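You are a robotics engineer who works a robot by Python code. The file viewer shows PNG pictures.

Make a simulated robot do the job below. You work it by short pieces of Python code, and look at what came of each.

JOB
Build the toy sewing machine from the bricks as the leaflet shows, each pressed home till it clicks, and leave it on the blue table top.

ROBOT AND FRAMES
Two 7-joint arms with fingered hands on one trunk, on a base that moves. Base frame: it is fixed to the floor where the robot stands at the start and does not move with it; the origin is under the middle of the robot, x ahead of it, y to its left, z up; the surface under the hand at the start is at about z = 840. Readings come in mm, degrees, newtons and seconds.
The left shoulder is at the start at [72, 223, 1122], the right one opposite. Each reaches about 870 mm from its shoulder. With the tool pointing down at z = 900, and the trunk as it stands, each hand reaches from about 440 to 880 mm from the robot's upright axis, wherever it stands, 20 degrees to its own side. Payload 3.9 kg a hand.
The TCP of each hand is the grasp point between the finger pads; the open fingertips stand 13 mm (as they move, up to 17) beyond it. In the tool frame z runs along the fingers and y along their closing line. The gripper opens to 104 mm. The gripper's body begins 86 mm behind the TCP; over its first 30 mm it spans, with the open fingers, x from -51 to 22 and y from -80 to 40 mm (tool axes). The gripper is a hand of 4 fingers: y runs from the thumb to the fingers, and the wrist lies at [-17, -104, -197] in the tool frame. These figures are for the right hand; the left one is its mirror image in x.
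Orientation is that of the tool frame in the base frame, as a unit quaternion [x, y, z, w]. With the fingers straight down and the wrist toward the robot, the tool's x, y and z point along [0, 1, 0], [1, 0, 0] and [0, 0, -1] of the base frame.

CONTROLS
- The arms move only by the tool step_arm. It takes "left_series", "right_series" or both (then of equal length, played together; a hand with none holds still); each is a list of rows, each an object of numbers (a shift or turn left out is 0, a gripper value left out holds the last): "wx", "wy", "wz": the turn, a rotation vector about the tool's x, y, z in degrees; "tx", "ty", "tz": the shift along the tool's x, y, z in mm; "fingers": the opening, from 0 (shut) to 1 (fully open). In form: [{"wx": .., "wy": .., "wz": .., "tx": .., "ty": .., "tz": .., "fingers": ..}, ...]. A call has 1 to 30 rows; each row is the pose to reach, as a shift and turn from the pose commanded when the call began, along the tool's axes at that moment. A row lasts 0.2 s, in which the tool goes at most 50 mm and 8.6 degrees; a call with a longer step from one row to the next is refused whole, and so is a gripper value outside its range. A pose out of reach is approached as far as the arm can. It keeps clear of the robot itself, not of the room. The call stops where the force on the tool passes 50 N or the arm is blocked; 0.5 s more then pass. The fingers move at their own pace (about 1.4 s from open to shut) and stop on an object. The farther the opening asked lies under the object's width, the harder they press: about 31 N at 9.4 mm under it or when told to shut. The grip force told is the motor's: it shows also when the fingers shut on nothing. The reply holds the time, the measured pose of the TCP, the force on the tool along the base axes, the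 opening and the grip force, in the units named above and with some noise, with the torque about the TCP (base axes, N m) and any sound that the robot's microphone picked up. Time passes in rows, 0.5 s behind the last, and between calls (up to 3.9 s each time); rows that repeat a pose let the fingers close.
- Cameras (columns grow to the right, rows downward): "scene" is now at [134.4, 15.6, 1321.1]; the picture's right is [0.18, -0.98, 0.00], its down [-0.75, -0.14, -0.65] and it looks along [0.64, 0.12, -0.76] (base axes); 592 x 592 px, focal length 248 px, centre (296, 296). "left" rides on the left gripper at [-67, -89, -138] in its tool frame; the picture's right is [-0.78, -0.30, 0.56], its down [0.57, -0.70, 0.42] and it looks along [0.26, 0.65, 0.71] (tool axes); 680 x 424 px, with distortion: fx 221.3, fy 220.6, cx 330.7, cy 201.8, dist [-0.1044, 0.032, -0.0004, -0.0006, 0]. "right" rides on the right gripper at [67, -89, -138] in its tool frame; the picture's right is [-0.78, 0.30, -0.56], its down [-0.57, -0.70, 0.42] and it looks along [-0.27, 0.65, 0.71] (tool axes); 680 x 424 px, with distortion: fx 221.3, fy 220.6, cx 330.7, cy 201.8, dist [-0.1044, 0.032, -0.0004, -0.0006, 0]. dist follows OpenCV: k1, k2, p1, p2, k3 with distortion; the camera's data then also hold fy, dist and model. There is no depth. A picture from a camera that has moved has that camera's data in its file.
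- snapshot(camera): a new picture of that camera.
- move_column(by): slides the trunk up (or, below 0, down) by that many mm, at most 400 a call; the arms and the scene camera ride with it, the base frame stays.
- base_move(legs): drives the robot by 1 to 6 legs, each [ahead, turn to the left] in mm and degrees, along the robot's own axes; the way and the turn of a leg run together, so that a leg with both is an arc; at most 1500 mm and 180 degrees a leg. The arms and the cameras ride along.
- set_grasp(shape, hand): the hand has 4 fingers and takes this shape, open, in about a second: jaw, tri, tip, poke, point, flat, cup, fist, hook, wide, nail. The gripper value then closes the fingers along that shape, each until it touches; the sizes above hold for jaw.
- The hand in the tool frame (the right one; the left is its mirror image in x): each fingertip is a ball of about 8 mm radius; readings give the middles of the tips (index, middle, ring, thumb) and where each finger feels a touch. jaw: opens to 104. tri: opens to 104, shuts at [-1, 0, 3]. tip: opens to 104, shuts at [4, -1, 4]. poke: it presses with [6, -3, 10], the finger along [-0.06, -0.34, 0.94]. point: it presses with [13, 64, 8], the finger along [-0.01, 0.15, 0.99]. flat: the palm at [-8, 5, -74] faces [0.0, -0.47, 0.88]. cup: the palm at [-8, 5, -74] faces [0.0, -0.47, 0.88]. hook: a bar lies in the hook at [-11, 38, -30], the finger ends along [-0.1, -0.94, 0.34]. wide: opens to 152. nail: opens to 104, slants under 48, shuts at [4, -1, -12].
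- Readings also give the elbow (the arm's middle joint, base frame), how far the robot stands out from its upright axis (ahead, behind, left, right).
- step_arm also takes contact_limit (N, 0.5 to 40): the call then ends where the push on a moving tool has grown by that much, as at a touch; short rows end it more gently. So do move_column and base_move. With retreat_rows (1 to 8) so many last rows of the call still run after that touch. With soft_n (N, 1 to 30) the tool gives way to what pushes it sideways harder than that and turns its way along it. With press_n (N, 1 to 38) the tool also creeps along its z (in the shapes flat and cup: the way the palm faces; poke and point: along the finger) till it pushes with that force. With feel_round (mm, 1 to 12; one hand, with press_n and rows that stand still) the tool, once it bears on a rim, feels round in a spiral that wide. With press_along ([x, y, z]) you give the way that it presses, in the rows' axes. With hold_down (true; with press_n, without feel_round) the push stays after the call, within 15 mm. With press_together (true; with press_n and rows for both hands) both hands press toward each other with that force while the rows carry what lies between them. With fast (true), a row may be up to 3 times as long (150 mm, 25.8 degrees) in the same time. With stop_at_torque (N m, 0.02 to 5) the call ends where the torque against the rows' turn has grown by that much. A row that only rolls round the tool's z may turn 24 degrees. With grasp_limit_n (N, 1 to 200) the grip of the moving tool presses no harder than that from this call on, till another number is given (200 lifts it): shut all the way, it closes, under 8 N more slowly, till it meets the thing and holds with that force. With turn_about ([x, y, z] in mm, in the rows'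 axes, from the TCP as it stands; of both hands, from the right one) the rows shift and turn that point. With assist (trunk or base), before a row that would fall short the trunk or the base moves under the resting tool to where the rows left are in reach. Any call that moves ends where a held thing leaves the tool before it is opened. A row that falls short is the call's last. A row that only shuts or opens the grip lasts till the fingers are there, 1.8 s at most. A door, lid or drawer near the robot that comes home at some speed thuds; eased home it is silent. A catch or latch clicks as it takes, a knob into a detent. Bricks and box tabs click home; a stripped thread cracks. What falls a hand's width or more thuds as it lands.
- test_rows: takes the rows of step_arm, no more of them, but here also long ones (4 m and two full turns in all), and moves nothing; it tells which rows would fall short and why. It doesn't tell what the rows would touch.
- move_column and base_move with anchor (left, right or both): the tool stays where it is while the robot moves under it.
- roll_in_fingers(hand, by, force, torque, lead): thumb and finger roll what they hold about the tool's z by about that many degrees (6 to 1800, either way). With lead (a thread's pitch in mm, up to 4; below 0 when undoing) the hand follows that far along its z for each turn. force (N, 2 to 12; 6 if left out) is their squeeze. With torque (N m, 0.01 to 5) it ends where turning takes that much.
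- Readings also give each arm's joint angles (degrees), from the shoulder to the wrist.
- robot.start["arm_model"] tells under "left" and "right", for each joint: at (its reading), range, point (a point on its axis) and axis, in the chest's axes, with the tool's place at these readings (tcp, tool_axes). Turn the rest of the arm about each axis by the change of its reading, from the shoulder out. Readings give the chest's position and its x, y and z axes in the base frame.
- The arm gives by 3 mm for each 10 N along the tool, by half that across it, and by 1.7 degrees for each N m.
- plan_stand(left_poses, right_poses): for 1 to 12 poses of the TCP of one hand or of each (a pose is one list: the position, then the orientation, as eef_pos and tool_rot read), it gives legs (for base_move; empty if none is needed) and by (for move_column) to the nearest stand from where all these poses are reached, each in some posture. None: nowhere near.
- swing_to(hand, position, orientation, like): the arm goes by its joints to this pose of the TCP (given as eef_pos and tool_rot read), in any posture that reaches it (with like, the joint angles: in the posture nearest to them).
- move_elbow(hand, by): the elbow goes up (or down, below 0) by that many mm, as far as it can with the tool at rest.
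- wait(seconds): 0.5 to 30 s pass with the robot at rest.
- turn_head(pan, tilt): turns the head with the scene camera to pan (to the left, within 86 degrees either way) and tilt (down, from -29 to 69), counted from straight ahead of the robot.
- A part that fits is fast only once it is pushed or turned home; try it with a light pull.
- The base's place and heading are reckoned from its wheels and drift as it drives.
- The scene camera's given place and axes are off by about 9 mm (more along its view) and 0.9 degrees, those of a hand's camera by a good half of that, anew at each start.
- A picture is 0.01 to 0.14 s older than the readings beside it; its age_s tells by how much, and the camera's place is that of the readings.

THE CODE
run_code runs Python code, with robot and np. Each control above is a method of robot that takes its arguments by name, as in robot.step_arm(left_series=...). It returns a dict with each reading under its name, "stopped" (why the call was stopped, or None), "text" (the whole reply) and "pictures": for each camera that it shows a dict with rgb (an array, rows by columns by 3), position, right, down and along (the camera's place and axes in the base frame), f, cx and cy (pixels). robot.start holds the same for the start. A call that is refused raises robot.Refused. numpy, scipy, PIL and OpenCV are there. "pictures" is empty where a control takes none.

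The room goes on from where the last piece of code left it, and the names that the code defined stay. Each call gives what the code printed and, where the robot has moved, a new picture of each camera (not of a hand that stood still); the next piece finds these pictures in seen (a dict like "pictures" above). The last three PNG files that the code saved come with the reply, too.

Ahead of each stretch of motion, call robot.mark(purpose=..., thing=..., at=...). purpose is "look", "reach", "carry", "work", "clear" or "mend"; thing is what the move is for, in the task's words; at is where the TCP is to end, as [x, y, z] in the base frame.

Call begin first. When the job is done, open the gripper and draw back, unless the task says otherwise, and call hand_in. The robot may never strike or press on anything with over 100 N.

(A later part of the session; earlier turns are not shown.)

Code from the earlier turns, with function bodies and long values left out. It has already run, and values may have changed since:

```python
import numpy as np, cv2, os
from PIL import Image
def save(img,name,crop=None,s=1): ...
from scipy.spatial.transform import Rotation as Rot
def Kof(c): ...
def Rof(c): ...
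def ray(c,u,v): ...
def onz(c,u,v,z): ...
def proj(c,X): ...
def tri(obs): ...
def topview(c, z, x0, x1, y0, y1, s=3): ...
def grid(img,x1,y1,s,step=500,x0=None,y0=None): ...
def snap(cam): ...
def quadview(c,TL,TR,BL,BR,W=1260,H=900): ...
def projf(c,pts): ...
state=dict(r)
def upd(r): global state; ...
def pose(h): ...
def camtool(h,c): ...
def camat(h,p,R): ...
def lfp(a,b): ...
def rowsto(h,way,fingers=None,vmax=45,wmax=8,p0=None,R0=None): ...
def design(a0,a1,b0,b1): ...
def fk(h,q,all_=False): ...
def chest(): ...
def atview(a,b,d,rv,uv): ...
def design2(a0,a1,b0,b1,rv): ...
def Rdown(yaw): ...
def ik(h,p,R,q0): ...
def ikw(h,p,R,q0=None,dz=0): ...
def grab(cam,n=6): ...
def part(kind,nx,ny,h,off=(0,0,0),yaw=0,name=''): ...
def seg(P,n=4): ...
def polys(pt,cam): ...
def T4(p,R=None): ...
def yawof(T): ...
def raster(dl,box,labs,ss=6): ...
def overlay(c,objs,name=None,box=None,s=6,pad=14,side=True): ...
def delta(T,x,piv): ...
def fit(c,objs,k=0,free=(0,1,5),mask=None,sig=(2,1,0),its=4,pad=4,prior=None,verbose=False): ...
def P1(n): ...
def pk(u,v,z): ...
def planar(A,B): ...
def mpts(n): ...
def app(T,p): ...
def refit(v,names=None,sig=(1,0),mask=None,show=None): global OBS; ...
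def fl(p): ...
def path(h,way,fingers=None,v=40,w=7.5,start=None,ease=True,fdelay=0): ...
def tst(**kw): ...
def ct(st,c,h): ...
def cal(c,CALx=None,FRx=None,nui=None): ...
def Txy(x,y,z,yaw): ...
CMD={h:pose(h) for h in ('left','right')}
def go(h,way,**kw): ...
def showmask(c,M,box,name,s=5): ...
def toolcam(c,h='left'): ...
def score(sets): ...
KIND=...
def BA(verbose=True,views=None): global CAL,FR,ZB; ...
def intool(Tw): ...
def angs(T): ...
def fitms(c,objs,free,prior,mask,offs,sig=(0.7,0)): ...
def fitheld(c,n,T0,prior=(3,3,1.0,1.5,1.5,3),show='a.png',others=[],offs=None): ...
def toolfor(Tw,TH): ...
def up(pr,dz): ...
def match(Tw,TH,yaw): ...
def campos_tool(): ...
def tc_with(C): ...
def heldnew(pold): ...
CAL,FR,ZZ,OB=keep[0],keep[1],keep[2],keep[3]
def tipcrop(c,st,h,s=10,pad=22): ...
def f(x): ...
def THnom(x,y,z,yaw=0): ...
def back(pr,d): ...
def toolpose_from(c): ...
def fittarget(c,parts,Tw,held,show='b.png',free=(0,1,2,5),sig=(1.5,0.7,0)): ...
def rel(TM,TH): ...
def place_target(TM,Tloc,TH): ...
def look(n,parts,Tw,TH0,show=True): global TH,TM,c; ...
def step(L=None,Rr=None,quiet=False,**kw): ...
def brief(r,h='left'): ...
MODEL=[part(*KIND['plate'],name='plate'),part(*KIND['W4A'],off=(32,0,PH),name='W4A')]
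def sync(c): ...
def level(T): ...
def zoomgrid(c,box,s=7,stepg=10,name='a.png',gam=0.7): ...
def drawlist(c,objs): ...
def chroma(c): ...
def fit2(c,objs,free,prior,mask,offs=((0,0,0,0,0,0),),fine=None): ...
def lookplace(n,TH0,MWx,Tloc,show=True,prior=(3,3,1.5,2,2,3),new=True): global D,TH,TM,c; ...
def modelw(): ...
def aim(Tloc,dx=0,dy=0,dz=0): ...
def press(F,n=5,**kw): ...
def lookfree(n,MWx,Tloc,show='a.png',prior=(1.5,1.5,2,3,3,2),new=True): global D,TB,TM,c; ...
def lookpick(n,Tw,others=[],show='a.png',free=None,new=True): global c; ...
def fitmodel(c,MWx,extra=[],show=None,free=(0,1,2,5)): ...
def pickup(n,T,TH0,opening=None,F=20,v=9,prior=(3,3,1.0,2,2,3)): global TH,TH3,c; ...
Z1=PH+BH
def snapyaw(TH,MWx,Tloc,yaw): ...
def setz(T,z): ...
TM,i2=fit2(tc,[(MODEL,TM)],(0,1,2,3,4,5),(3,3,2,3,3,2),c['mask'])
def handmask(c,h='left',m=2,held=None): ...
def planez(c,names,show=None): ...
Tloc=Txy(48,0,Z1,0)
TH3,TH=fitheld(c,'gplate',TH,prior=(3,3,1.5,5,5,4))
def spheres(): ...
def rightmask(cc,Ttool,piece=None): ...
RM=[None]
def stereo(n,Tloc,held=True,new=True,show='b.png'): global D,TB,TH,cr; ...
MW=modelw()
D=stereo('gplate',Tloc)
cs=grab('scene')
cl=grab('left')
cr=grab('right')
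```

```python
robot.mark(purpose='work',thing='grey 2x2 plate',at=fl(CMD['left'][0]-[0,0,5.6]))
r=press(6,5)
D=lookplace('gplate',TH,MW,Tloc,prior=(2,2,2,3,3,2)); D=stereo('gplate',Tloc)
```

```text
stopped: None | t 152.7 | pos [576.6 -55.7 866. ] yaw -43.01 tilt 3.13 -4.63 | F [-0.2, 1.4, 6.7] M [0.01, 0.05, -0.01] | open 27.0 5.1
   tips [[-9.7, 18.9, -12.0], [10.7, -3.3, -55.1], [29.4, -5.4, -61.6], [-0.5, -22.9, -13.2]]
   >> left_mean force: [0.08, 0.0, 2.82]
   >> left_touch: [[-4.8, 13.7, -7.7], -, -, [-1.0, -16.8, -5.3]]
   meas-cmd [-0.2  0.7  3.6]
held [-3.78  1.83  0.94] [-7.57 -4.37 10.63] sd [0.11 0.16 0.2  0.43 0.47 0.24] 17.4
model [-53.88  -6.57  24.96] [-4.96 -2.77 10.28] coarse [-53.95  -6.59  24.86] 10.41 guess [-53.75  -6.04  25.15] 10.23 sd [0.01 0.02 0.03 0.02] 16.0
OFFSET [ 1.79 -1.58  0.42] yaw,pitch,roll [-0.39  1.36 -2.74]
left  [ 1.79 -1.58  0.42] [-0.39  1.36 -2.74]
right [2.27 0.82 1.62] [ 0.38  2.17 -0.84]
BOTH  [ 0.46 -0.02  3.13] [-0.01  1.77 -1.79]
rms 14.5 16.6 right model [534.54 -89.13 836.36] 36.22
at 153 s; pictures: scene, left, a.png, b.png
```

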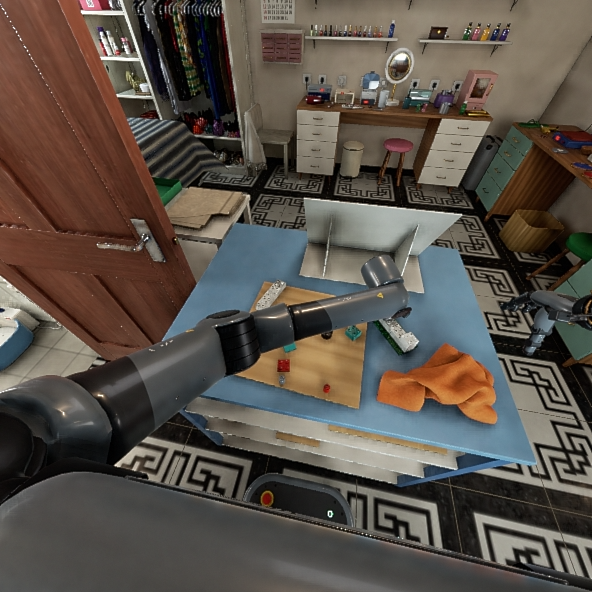

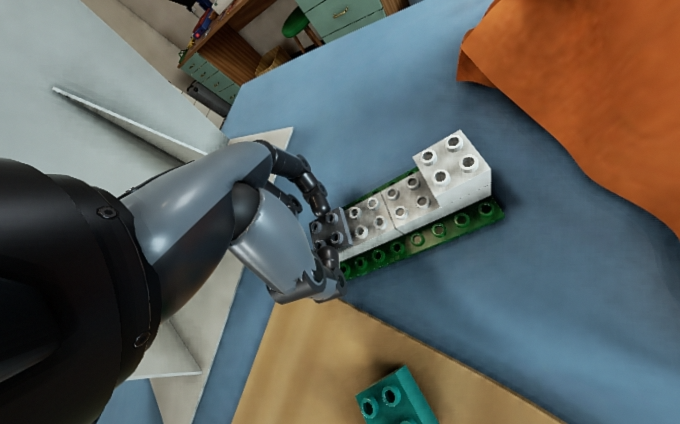

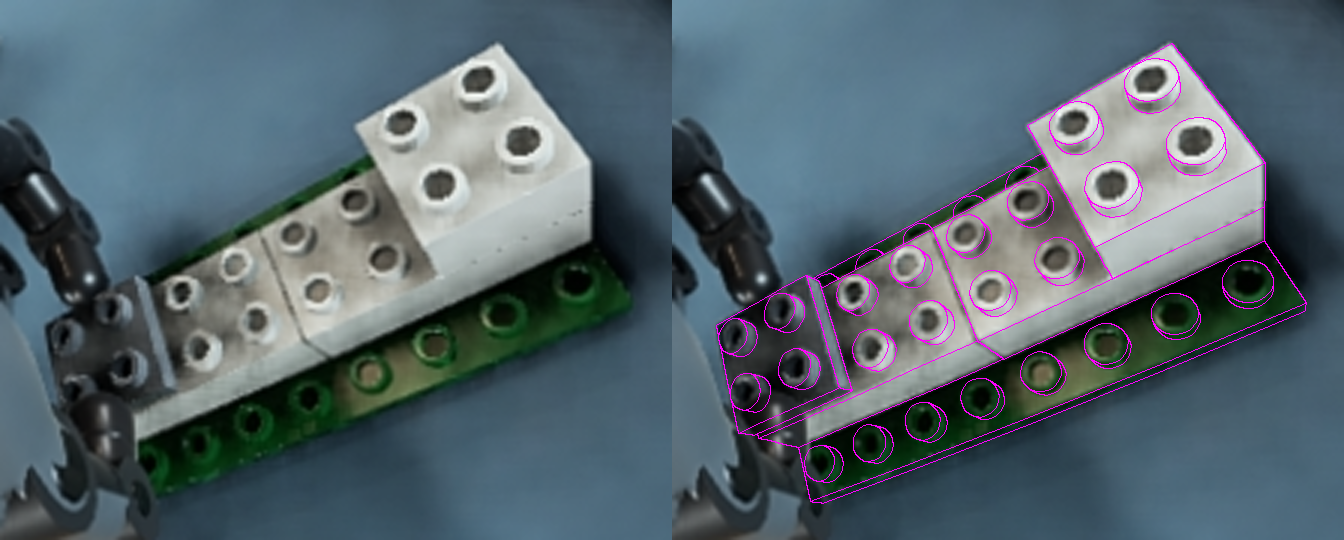

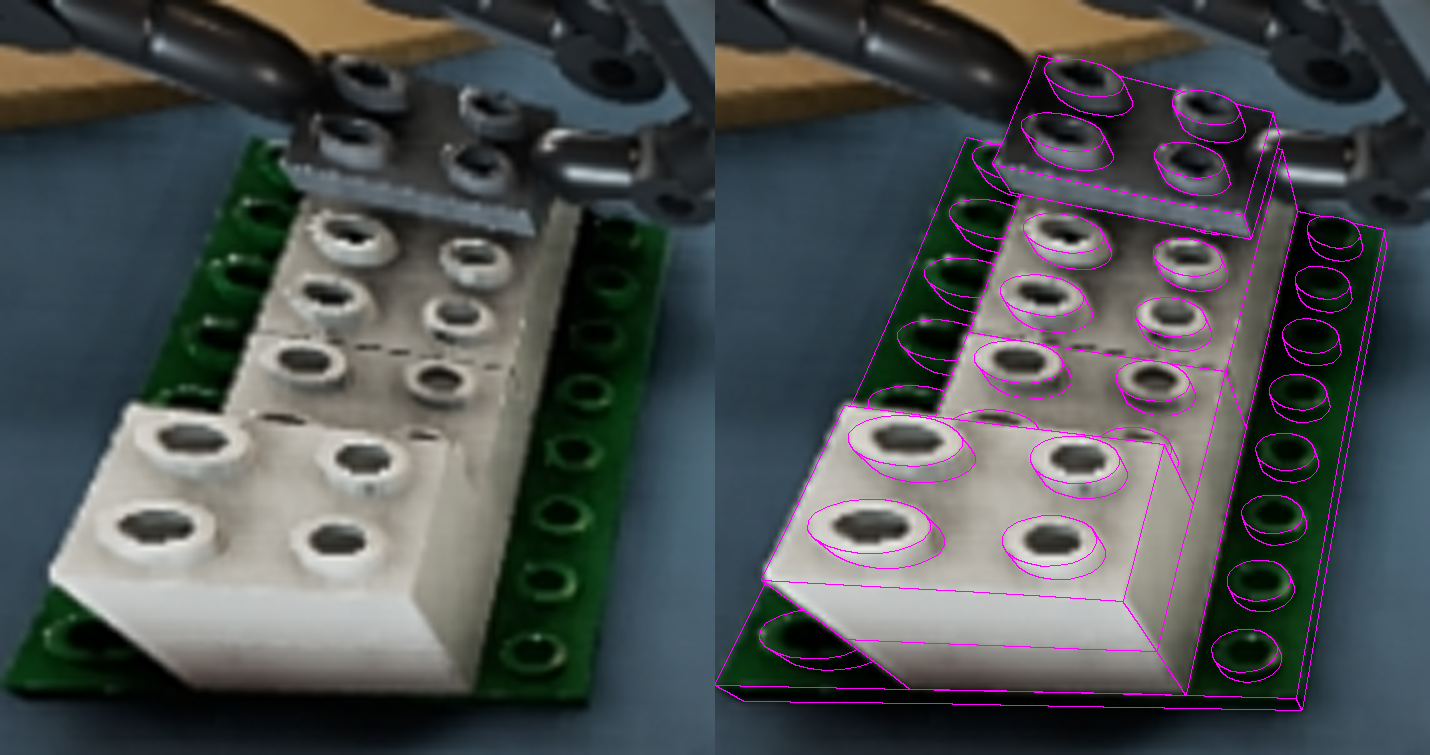

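```python
r=press(18,6,grasp_limit_n=22)
D=lookplace('gplate',TH,MW,Tloc,prior=(2,2,2,3,3,2)); D=stereo('gplate',Tloc)
```

```text
stopped: None | t 154.1 | pos [575.6 -56.2 862.3] yaw -43.16 tilt 3.35 -4.29 | F [-0.6, 3.3, 18.3] M [0.01, 0.09, 0.03] | open 27.0 22.3
   tips [[-9.5, 20.7, -11.5], [11.7, -2.4, -56.7], [30.7, -3.9, -64.4], [0.2, -22.3, -13.8]]
   >> left_mean force: [-0.18, 1.81, 12.93]
   >> left_touch: [[-3.9, 15.3, -6.2], -, -, [-0.9, -17.3, -7.1]]
   >> heard: click
   meas-cmd [-1.2  0.2  9.9]
held [-3.65  2.48  0.72] [-7.09 -5.15 10.27] sd [0.13 0.18 0.24 0.41 0.5  0.26] 16.5
model [-53.53  -6.78  21.17] [-4.59 -2.94 10.36] coarse [-53.6   -6.84  21.06] 10.42 guess [-52.28  -6.1   21.2 ] 10.12 sd [0.01 0.02 0.03 0.02] 15.8
OFFSET [ 1.79 -1.94 -3.04] yaw,pitch,roll [ 0.06  1.97 -2.69]
left  [ 1.79 -1.94 -3.04] [ 0.06  1.97 -2.69]
right [ 2.54  1.02 -2.11] [0.11 2.11 0.15]
BOTH  [ 0.27 -0.08 -0.08] [ 0.08  2.04 -1.27]
rms 14.8 16.5 right model [534.47 -89.67 835.85] 36.26
at 154 s; pictures: scene, left, a.png, b.png
```

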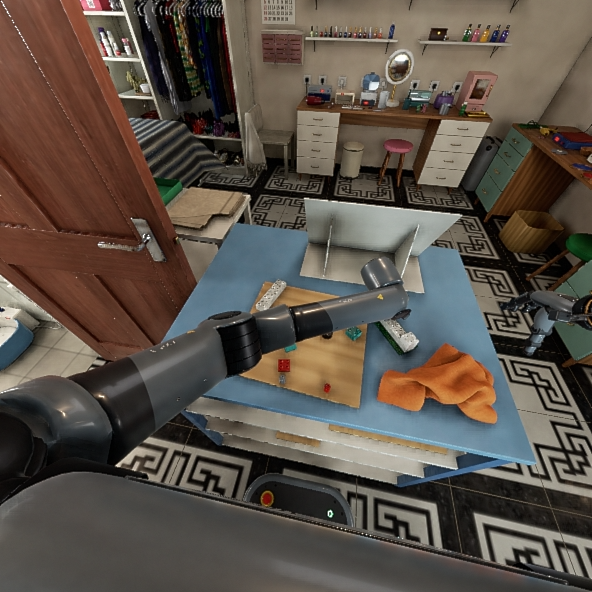

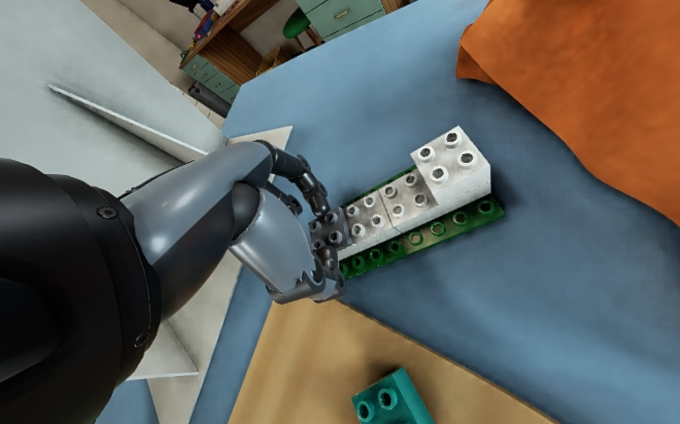

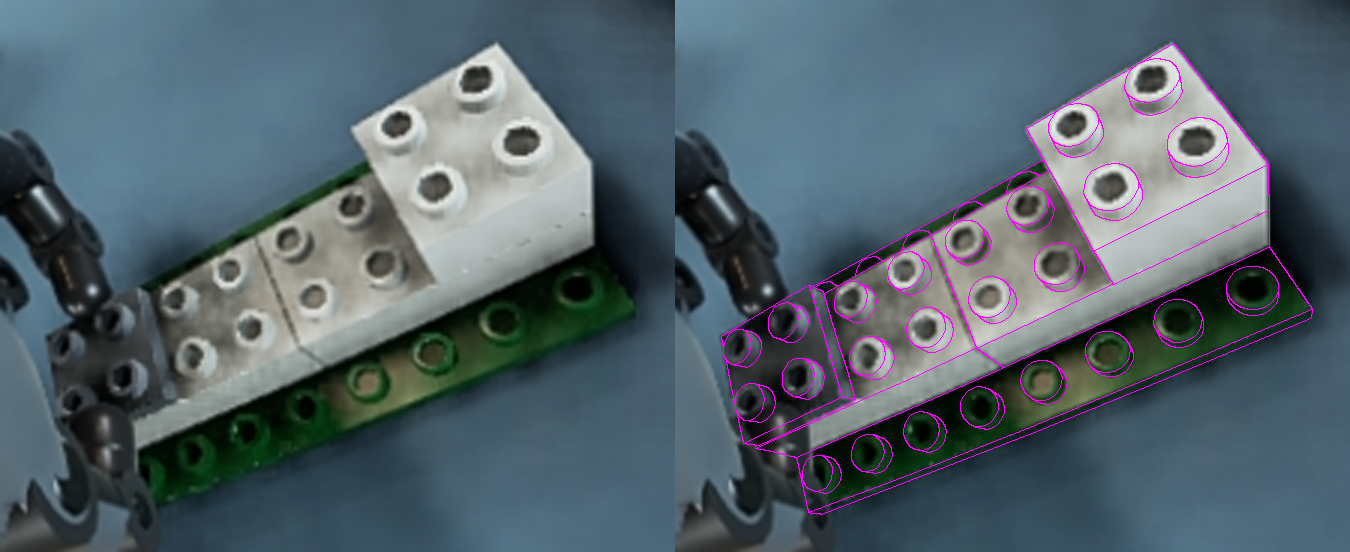

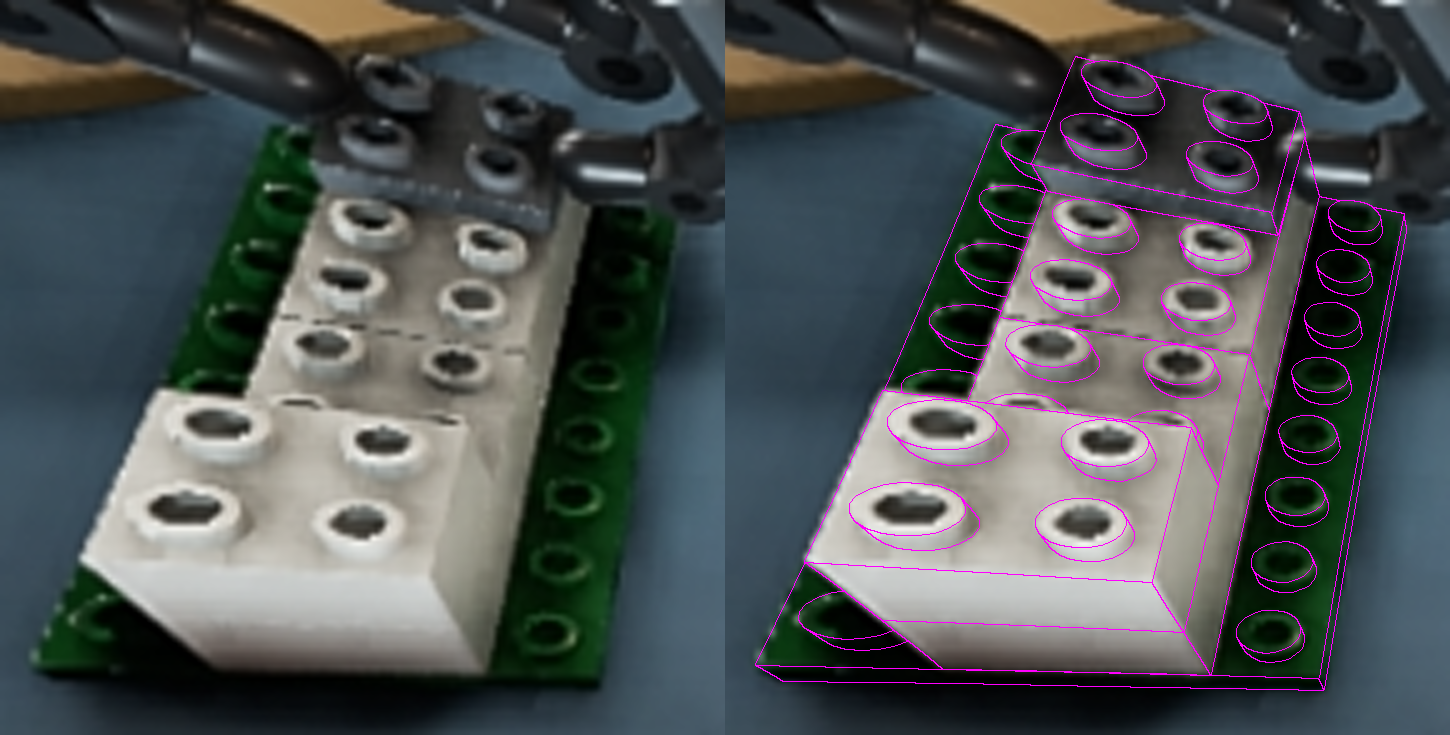

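```python
MW=modelw();print(MW[:3,3],yawof(MW))
MODEL.append(part(*KIND['gplate'],off=(48,0,Z1),name='gplate'))
def release(opening,rise=35,extra=0.0):
    p,R=CMD['left'];dz=max(0,pose('left')[0][2]-p[2])+extra
    def row(d,**k):
        v=R.inv().apply([0,0,d]);return dict(tx=float(v[0]),ty=float(v[1]),tz=float(v[2]),**k)
    rows=[row(dz*0.6),row(dz),row(dz,fingers=opening),row(dz+4,fingers=opening),row(dz+14,fingers=opening)]
    k=dz+14
    while k<dz+rise-1:
        k=min(dz+rise,k+22);rows.append(row(k,fingers=opening))
    return rows
TH0=THnom(-4.4,0.9,1.5,9.3)
Tw=match(OB['rplate'],TH0,-68);g=toolfor(Tw,TH0);print(g[0],g[1].apply([0,1,0]))
rows=release(42/104,30)
print(tst(left_series=rows))
p0=(CMD['left'][0]+[0,0,40],CMD['left'][1])
rr_=path('left',[(np.array([470,70,915.]),Rdown(-55)),up(g,45),up(g,29),g],start=CMD['left'])
print(tst(left_series=[rr_[len(rr_)//2],rr_[-1]]))
```

```text
[534.7 -88.6 828.9] 36.455472094817424
[365.1 195.3 846.9] [ 0.4 -0.9  0. ]
every row is in reach
every row is in reach
at 154 s; pictures: scene
```

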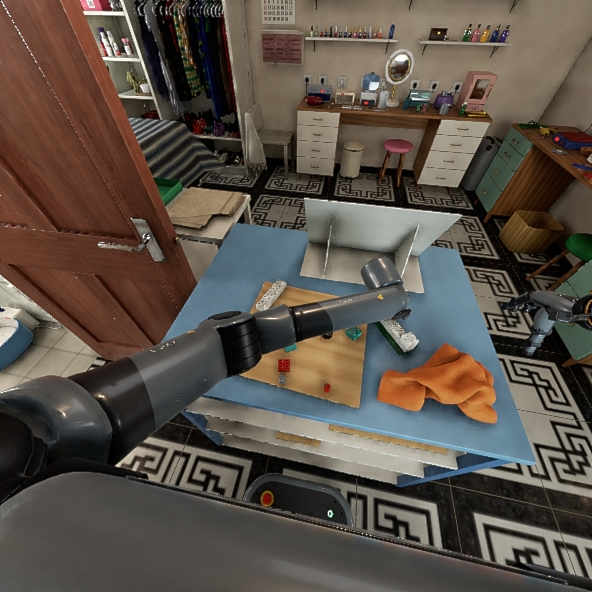

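```python
MW[2,3]=838.6
robot.mark(purpose='clear',thing='grey 2x2 plate',at=fl(pose('left')[0]+[0,0,36]))
r=step(release(42/104,36))
robot.mark(purpose='reach',thing='red 2x2 plate',at=fl(g[0]))
r=step(go('left',[(np.array([520,10,915.]),Rdown(-50)),up(g,55),up(g,24)],v=42))
T=lookpick('rplate',Tw)
```

```text
stopped: None | t 156.5 | pos [577.6 -55.6 898.7] yaw -43.15 tilt 3.21 -4.84 | F [-0.9, -0.2, -0.2] M [0.01, 0.0, 0.0] | open 41.5 0.1
   tips [[-10.0, 28.6, -11.3], [10.7, -4.0, -46.8], [30.1, -6.2, -54.2], [-0.3, -30.0, -13.0]]
   meas-cmd [0.8 0.8 0.4]
stopped: None | t 158.9 | pos [365.6 196.1 870.2] yaw -67.27 tilt -0.13 0.09 | F [0.0, -0.5, -0.7] M [0.04, 0.01, 0.03] | open 41.5 0.0
   tips [[-10.0, 28.6, -11.3], [10.7, -4.0, -46.8], [30.1, -6.2, -54.2], [-0.3, -30.0, -13.0]]
   meas-cmd [ 0.5  0.8 -0.7]
pick rplate [-3.    1.51 26.28] [0.11 0.12 8.77] vs [-4.3   0.86 25.27] [0.11 0.12 9.11] sd [0.11 0.16 0.25 0.22] 7.7
at 159 s; pictures: scene, left, a.png
```

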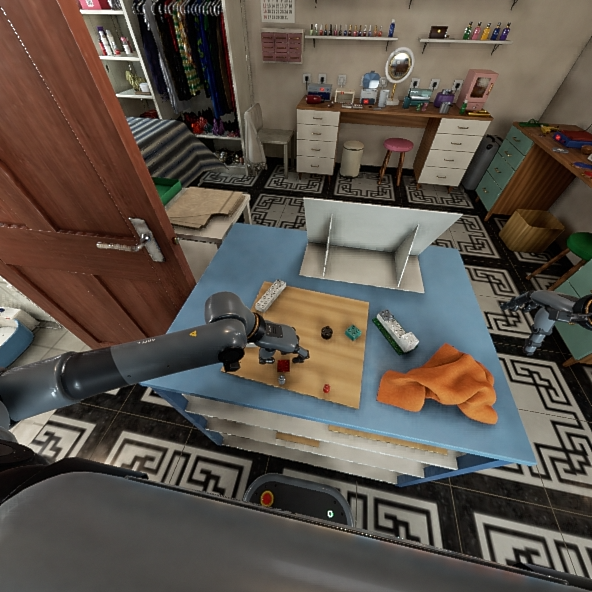

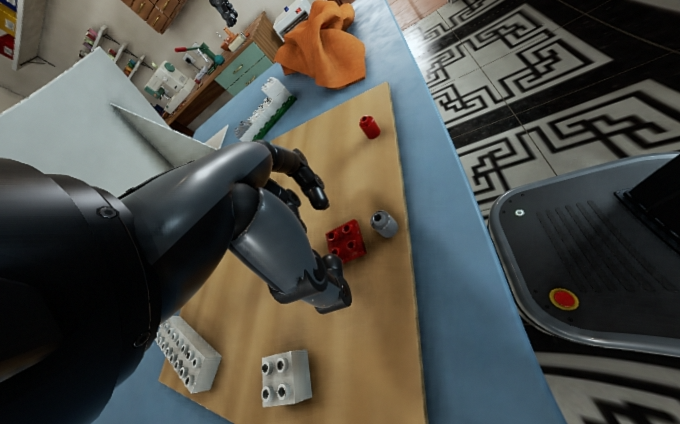

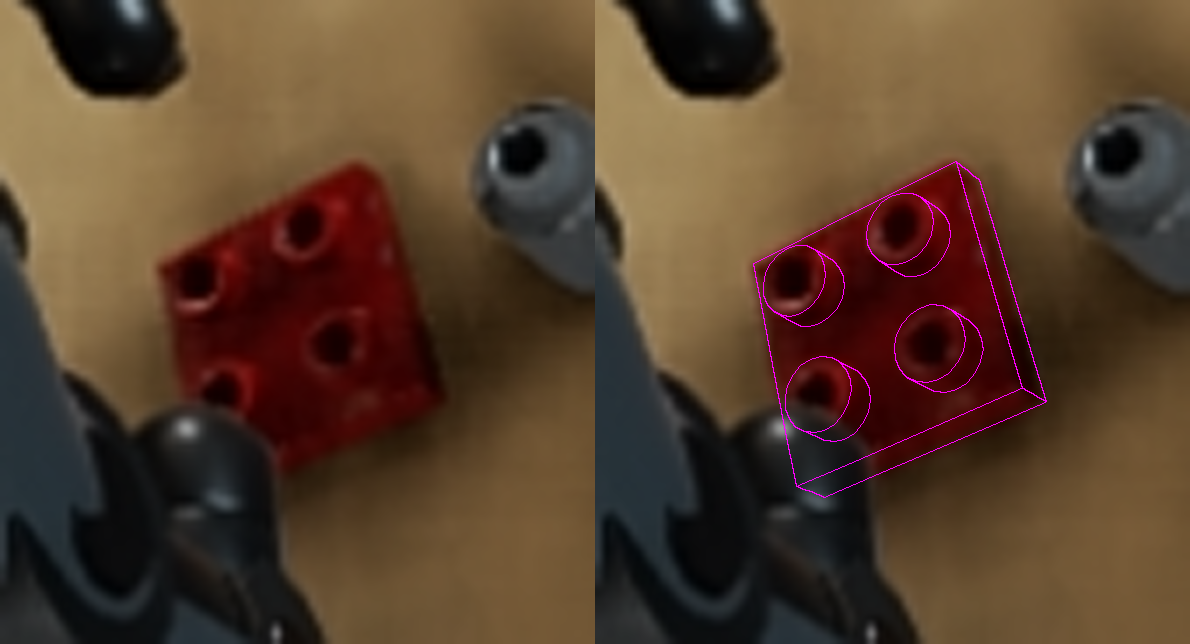

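```python
Tg=lookpick('gr',OB['gr'],show='b.png',new=False);OB['gr']=T4((T4(*CMD['left'])@Tg)[:3,3],np.eye(3));print(OB['gr'][:3,3])
T=T.copy();T[:3,3]-=0.8*(T[:3,3]-campos_tool())/np.linalg.norm(T[:3,3]-campos_tool())
Tw=level(T4(*CMD['left'])@T);g=toolfor(Tw,TH0);print(g[0])
r=step(go('left',[up(g,12),up(g,3)],v=10))
r=step([dict(tz=0.0)]*6,press_n=3)
r=step([dict(fingers=0.0)]*7,press_n=3,grasp_limit_n=5)
robot.mark(purpose='carry',thing='red 2x2 plate',at=fl(toolfor(MW@Txy(-48,0,44.8,0),TH0)[0]))
r=step([dict(tz=-4.),dict(tz=-11.),dict(tz=-19.),dict(tz=-27.)])
c=grab('left');c['mask']=handmask(c,held=(P1('rplate'),TH0));TH3,TH=fitheld(c,'rplate',TH0,prior=(3,3,2,4,4,3))
```

```text
pick gr [-42.53  -8.27  26.25] [ 0.12  0.1  22.69] vs [-43.35  -8.88  25.34] [ 0.12  0.1  22.69] sd [0.04 0.12 0.19] 9.1
[322.6 186.4 844.4]
[366.2 195.5 846.5]
stopped: None | t 159.9 | pos [366.7 196.  849.4] yaw -66.82 tilt -0.11 -0.02 | F [-0.3, 0.6, 1.3] M [0.0, 0.0, 0.0] | open 41.5 0.1
   tips [[-10.0, 28.6, -11.3], [10.7, -4.0, -46.8], [30.1, -6.2, -54.2], [-0.3, -30.0, -13.0]]
   meas-cmd [ 0.5  0.5 -0.1]
stopped: None | t 161.2 | pos [367.6 196.1 843.2] yaw -66.82 tilt -0.14 0.09 | F [0.5, -0.4, 4.6] M [-0.07, 0.0, -0.01] | open 41.6 0.1
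   tips [[-9.7, 27.0, -12.1], [10.7, -4.0, -46.8], [30.1, -6.2, -54.2], [-0.3, -30.0, -13.0]]
   >> left_mean force: [-0.08, -0.33, 0.41]
   >> left_touch: [[-14.5, 23.1, -4.5], -, -, [-5.1, -25.3, -4.3]]
   meas-cmd [1.4 0.6 2.5]
stopped: None | t 163.1 | pos [367.1 196.3 843.3] yaw -66.82 tilt -0.11 -0.02 | F [-0.5, 0.0, 2.8] M [0.03, 0.03, -0.05] | open 26.4 5.1
   tips [[-9.5, 19.2, -11.8], [11.3, -2.6, -52.6], [29.7, -7.1, -60.7], [-0.8, -23.5, -12.2]]
   >> left_mean force: [-0.08, -0.18, 3.29]
   >> left_touch: [[-8.4, 14.3, -10.7], -, -, [-2.0, -17.2, -9.9]]
   meas-cmd [0.9 0.8 1.5]
stopped: None | t 164.3 | pos [366.9 196.8 870.3] yaw -66.82 tilt -0.11 -0.02 | F [0.0, -0.3, -0.2] M [0.0, -0.01, 0.02] | open 25.2 5.1
   tips [[-9.5, 19.2, -11.8], [11.6, -1.9, -54.5], [30.0, -5.2, -62.3], [-0.8, -23.5, -12.2]]
   >> left_touch: [[-5.0, 14.4, -4.9], -, -, [-1.8, -17.3, -5.1]]
   meas-cmd [0.7 1.3 1.5]
held3 rplate [-5.02 -0.23  1.5 ] [0.   0.   9.45] 10.7
held6 rplate [-4.32  0.83  2.9 ] [0.04 2.28 8.66] sd [0.1  0.15 0.2  0.27 0.26 0.19] 10.3
at 164 s; pictures: scene, left, b.png, a.png
```

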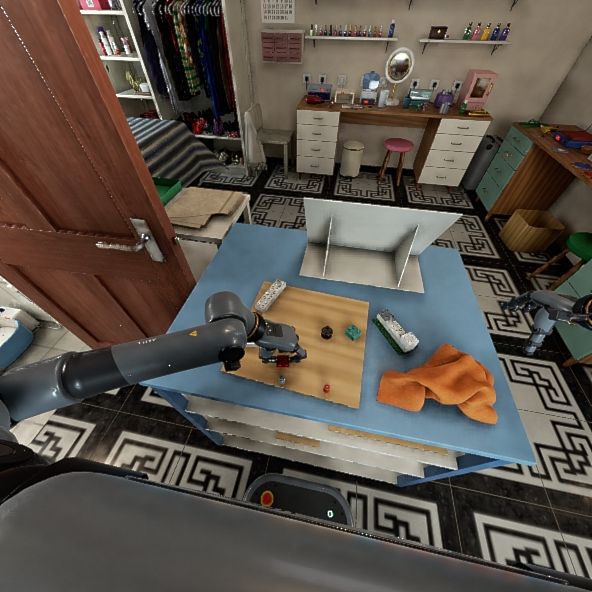

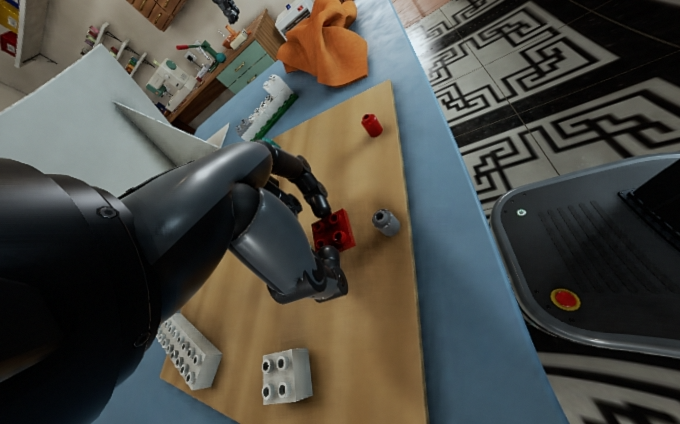

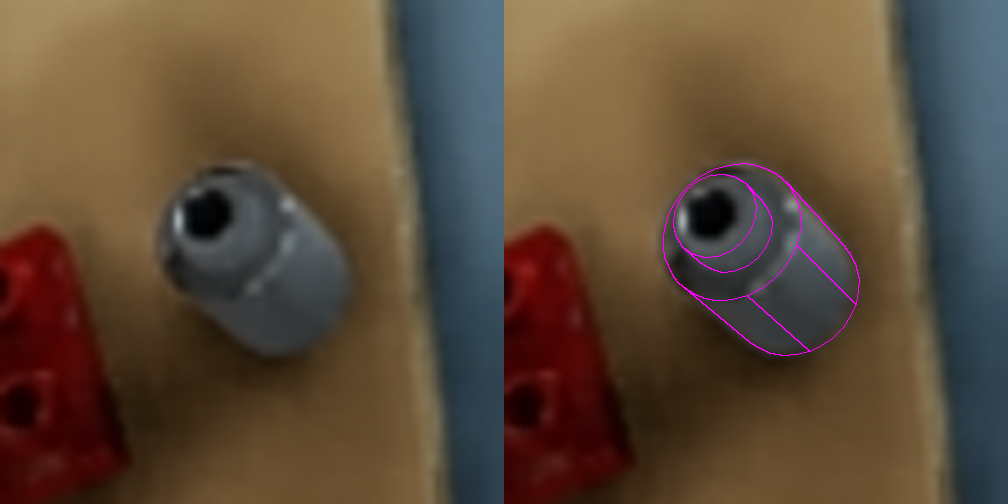

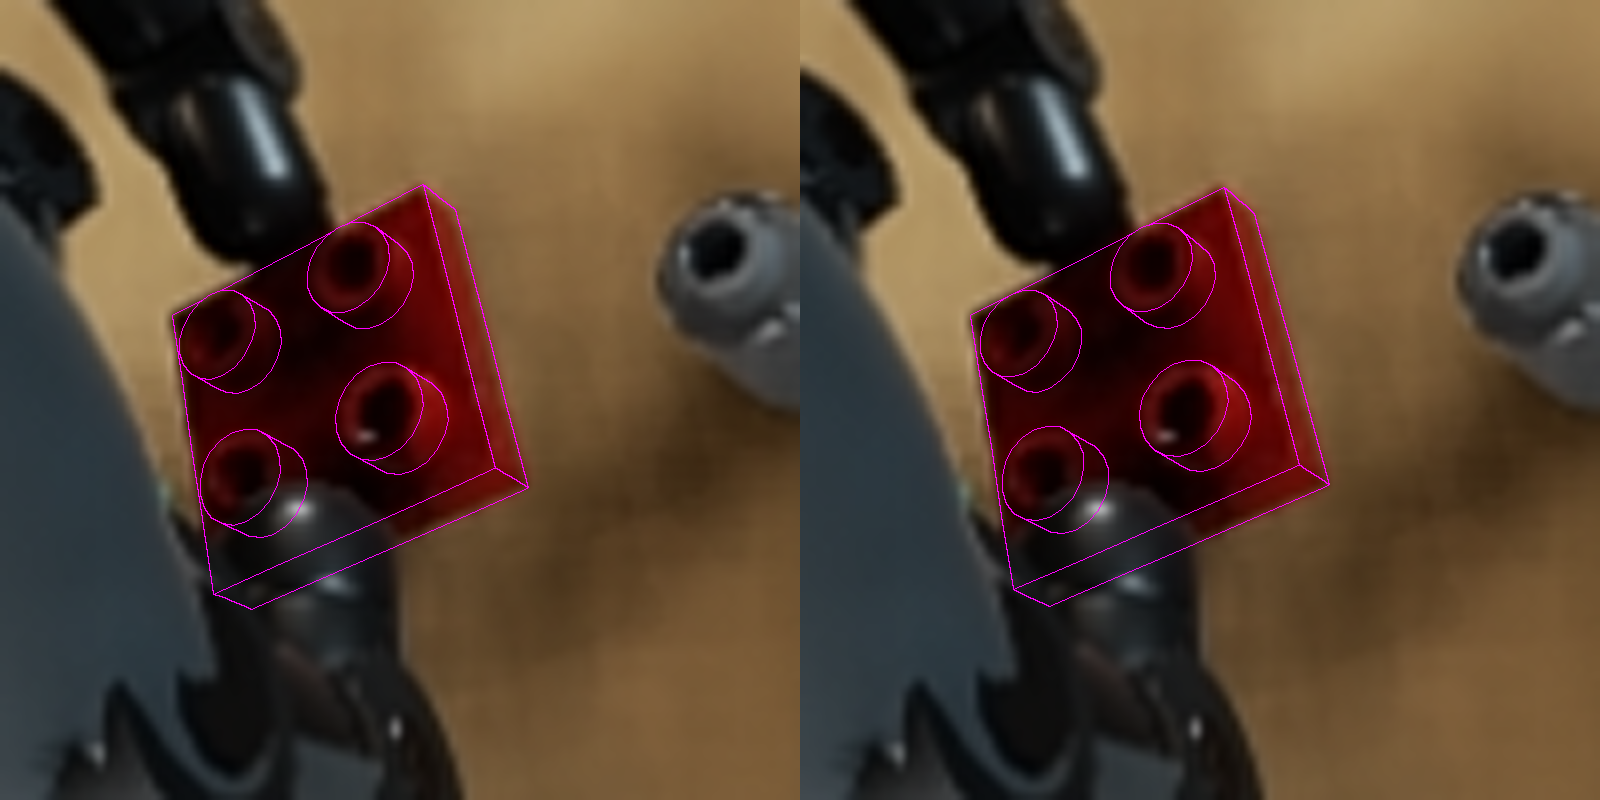

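```python
Tloc=Txy(-48,0,44.8,0)
TH=TH3.copy();TH=snapyaw(TH,MW,Tloc,-43)
g=toolfor(MW@Tloc,TH);print(g[0])
p0=CMD['left'][0]
r=step(go('left',[(p0+[8,-20,28],Rdown(-65)),(g[0]+[-22,45,35],Rdown(-47)),up(g,24),up(g,10)],v=36))
D=lookplace('rplate',TH,MW,Tloc,prior=(2,2,2,3,3,2)); D=stereo('rplate',Tloc)
```

```text
[ 499.7 -113.7  884.9]
stopped: None | t 167.2 | pos [ 499.8 -114.1  895.4] yaw -44.20 tilt -0.11 -0.04 | F [0.6, 0.7, -0.3] M [0.01, -0.01, -0.01] | open 25.2 5.6
   tips [[-9.5, 19.2, -11.8], [11.6, -1.9, -54.5], [30.0, -5.2, -62.3], [-0.8, -23.5, -12.2]]
   >> left_touch: [[-4.4, 15.3, -5.4], -, -, [0.3, -16.8, -4.5]]
   meas-cmd [ 0.1 -0.4  0.5]
held [-3.59  1.7   4.44] [-0.82  2.75  8.85] sd [0.08 0.12 0.18 0.29 0.37 0.17] 12.6
model [42.27  8.51 57.31] [-0.05  0.1   9.34] coarse [42.02  9.08 58.07] 10.31 guess [42.52  7.53 56.78] 9.28 sd [0.05 0.07 0.12 0.04] 11.1
OFFSET [ 1.73 -0.76  8.15] yaw,pitch,roll [ 0.51 -2.7  -0.57]
left  [ 1.73 -0.76  8.15] [ 0.51 -2.7  -0.57]
right [1.82 1.9  8.47] [ 0.67 -4.13 -0.05]
BOTH  [ 0.52  0.9  10.44] [ 0.59 -3.42 -0.31]
rms 15.2 14.0 right model [535.21 -88.96 837.38] 36.18
at 167 s; pictures: scene, left, a.png, b.png
```

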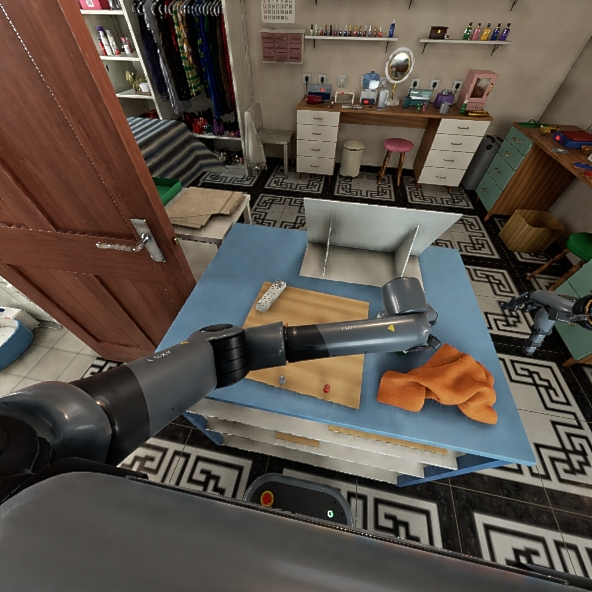

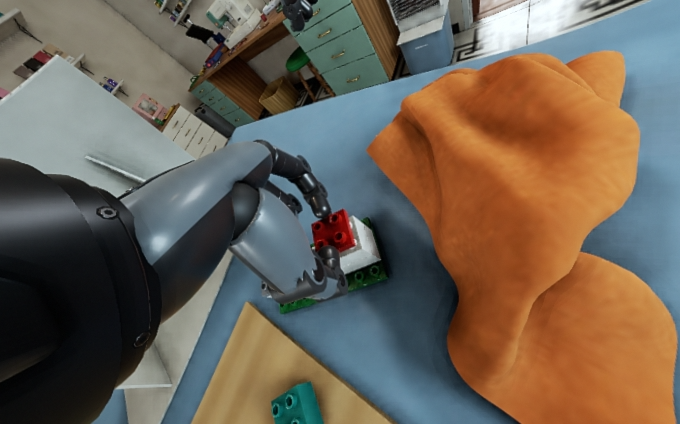

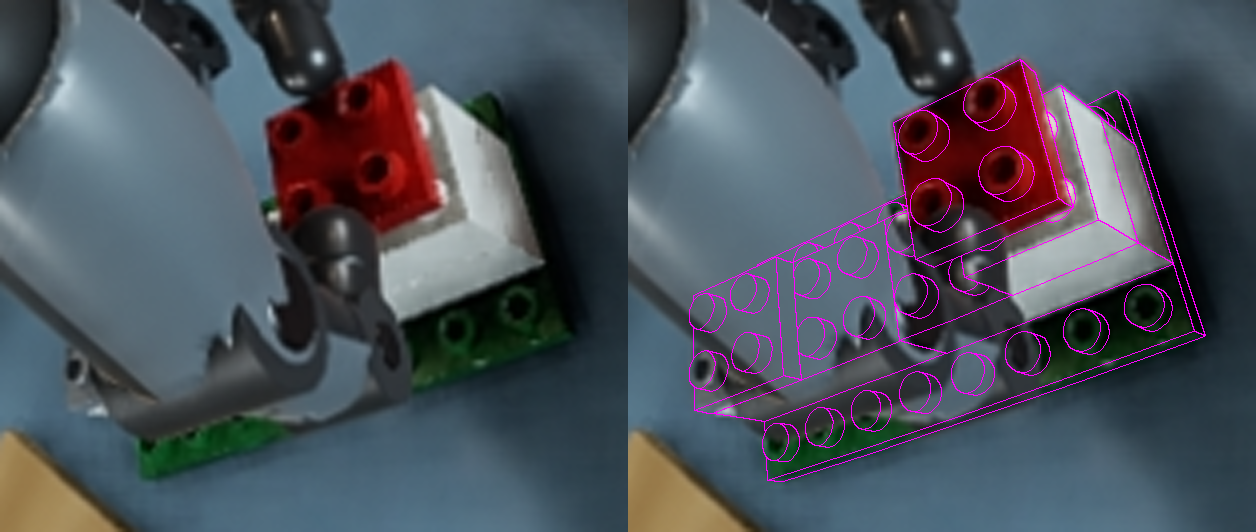

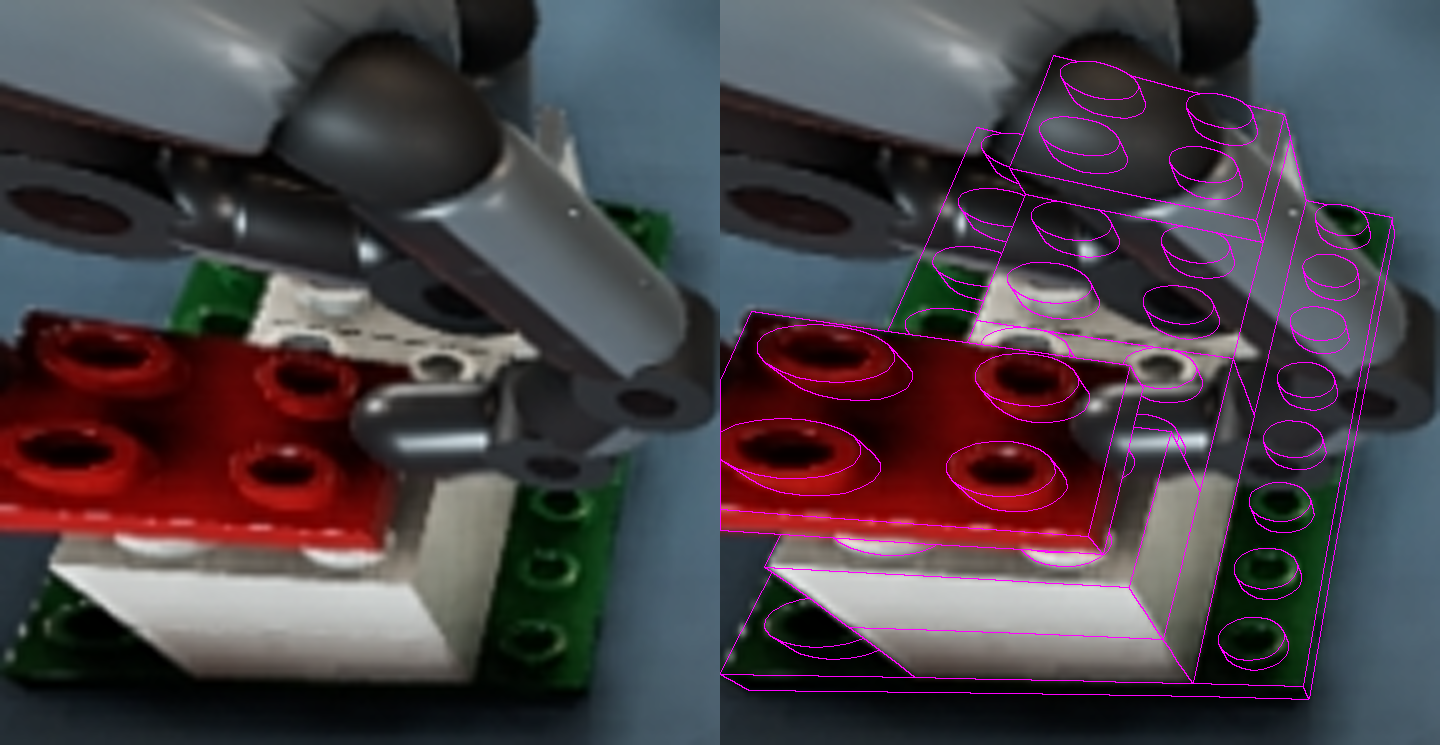

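```python
MW=modelw();print(MW[:3,3],yawof(MW))
g=aim(Tloc,0,0,5.6)
r=step(go('left',[g],v=3))
D=lookplace('rplate',TH,MW,Tloc,prior=(2,2,2,3,3,2)); D=stereo('rplate',Tloc)
```

```text
[535.2 -89.5 838.1] 36.39841588184756
stopped: None | t 168.0 | pos [ 499.3 -113.9  888.9] yaw -44.74 tilt -3.13 -0.81 | F [-0.1, 0.2, 0.2] M [0.0, 0.01, -0.02] | open 25.2 4.8
   tips [[-9.5, 19.2, -11.8], [11.6, -1.9, -54.5], [30.0, -5.2, -62.3], [-0.8, -23.5, -12.2]]
   >> left_touch: [[-4.0, 14.9, -4.9], -, -, [-0.1, -17.3, -5.4]]
   meas-cmd [-0.7  0.9 -1.4]
held [-3.88  1.3   3.95] [-0.56  2.79  8.71] sd [0.11 0.16 0.23 0.35 0.4  0.21] 12.3
model [44.76  8.33 49.72] [-0.53  3.25  8.85] coarse [44.12  8.21 49.84] 9.77 guess [45.87  8.44 48.97] 8.87 sd [0.04 0.05 0.09 0.03] 11.0
OFFSET [ 1.55 -0.77  3.7 ] yaw,pitch,roll [ 0.14  0.46 -0.06]
left  [ 1.55 -0.77  3.7 ] [ 0.14  0.46 -0.06]
right [2.51 1.7  2.68] [ 0.49 -0.33  0.17]
BOTH  [0.79 0.46 5.36] [0.32 0.06 0.06]
rms 13.9 13.3 right model [535.04 -89.11 837.61] 36.18
at 168 s; pictures: scene, left, a.png, b.png
```

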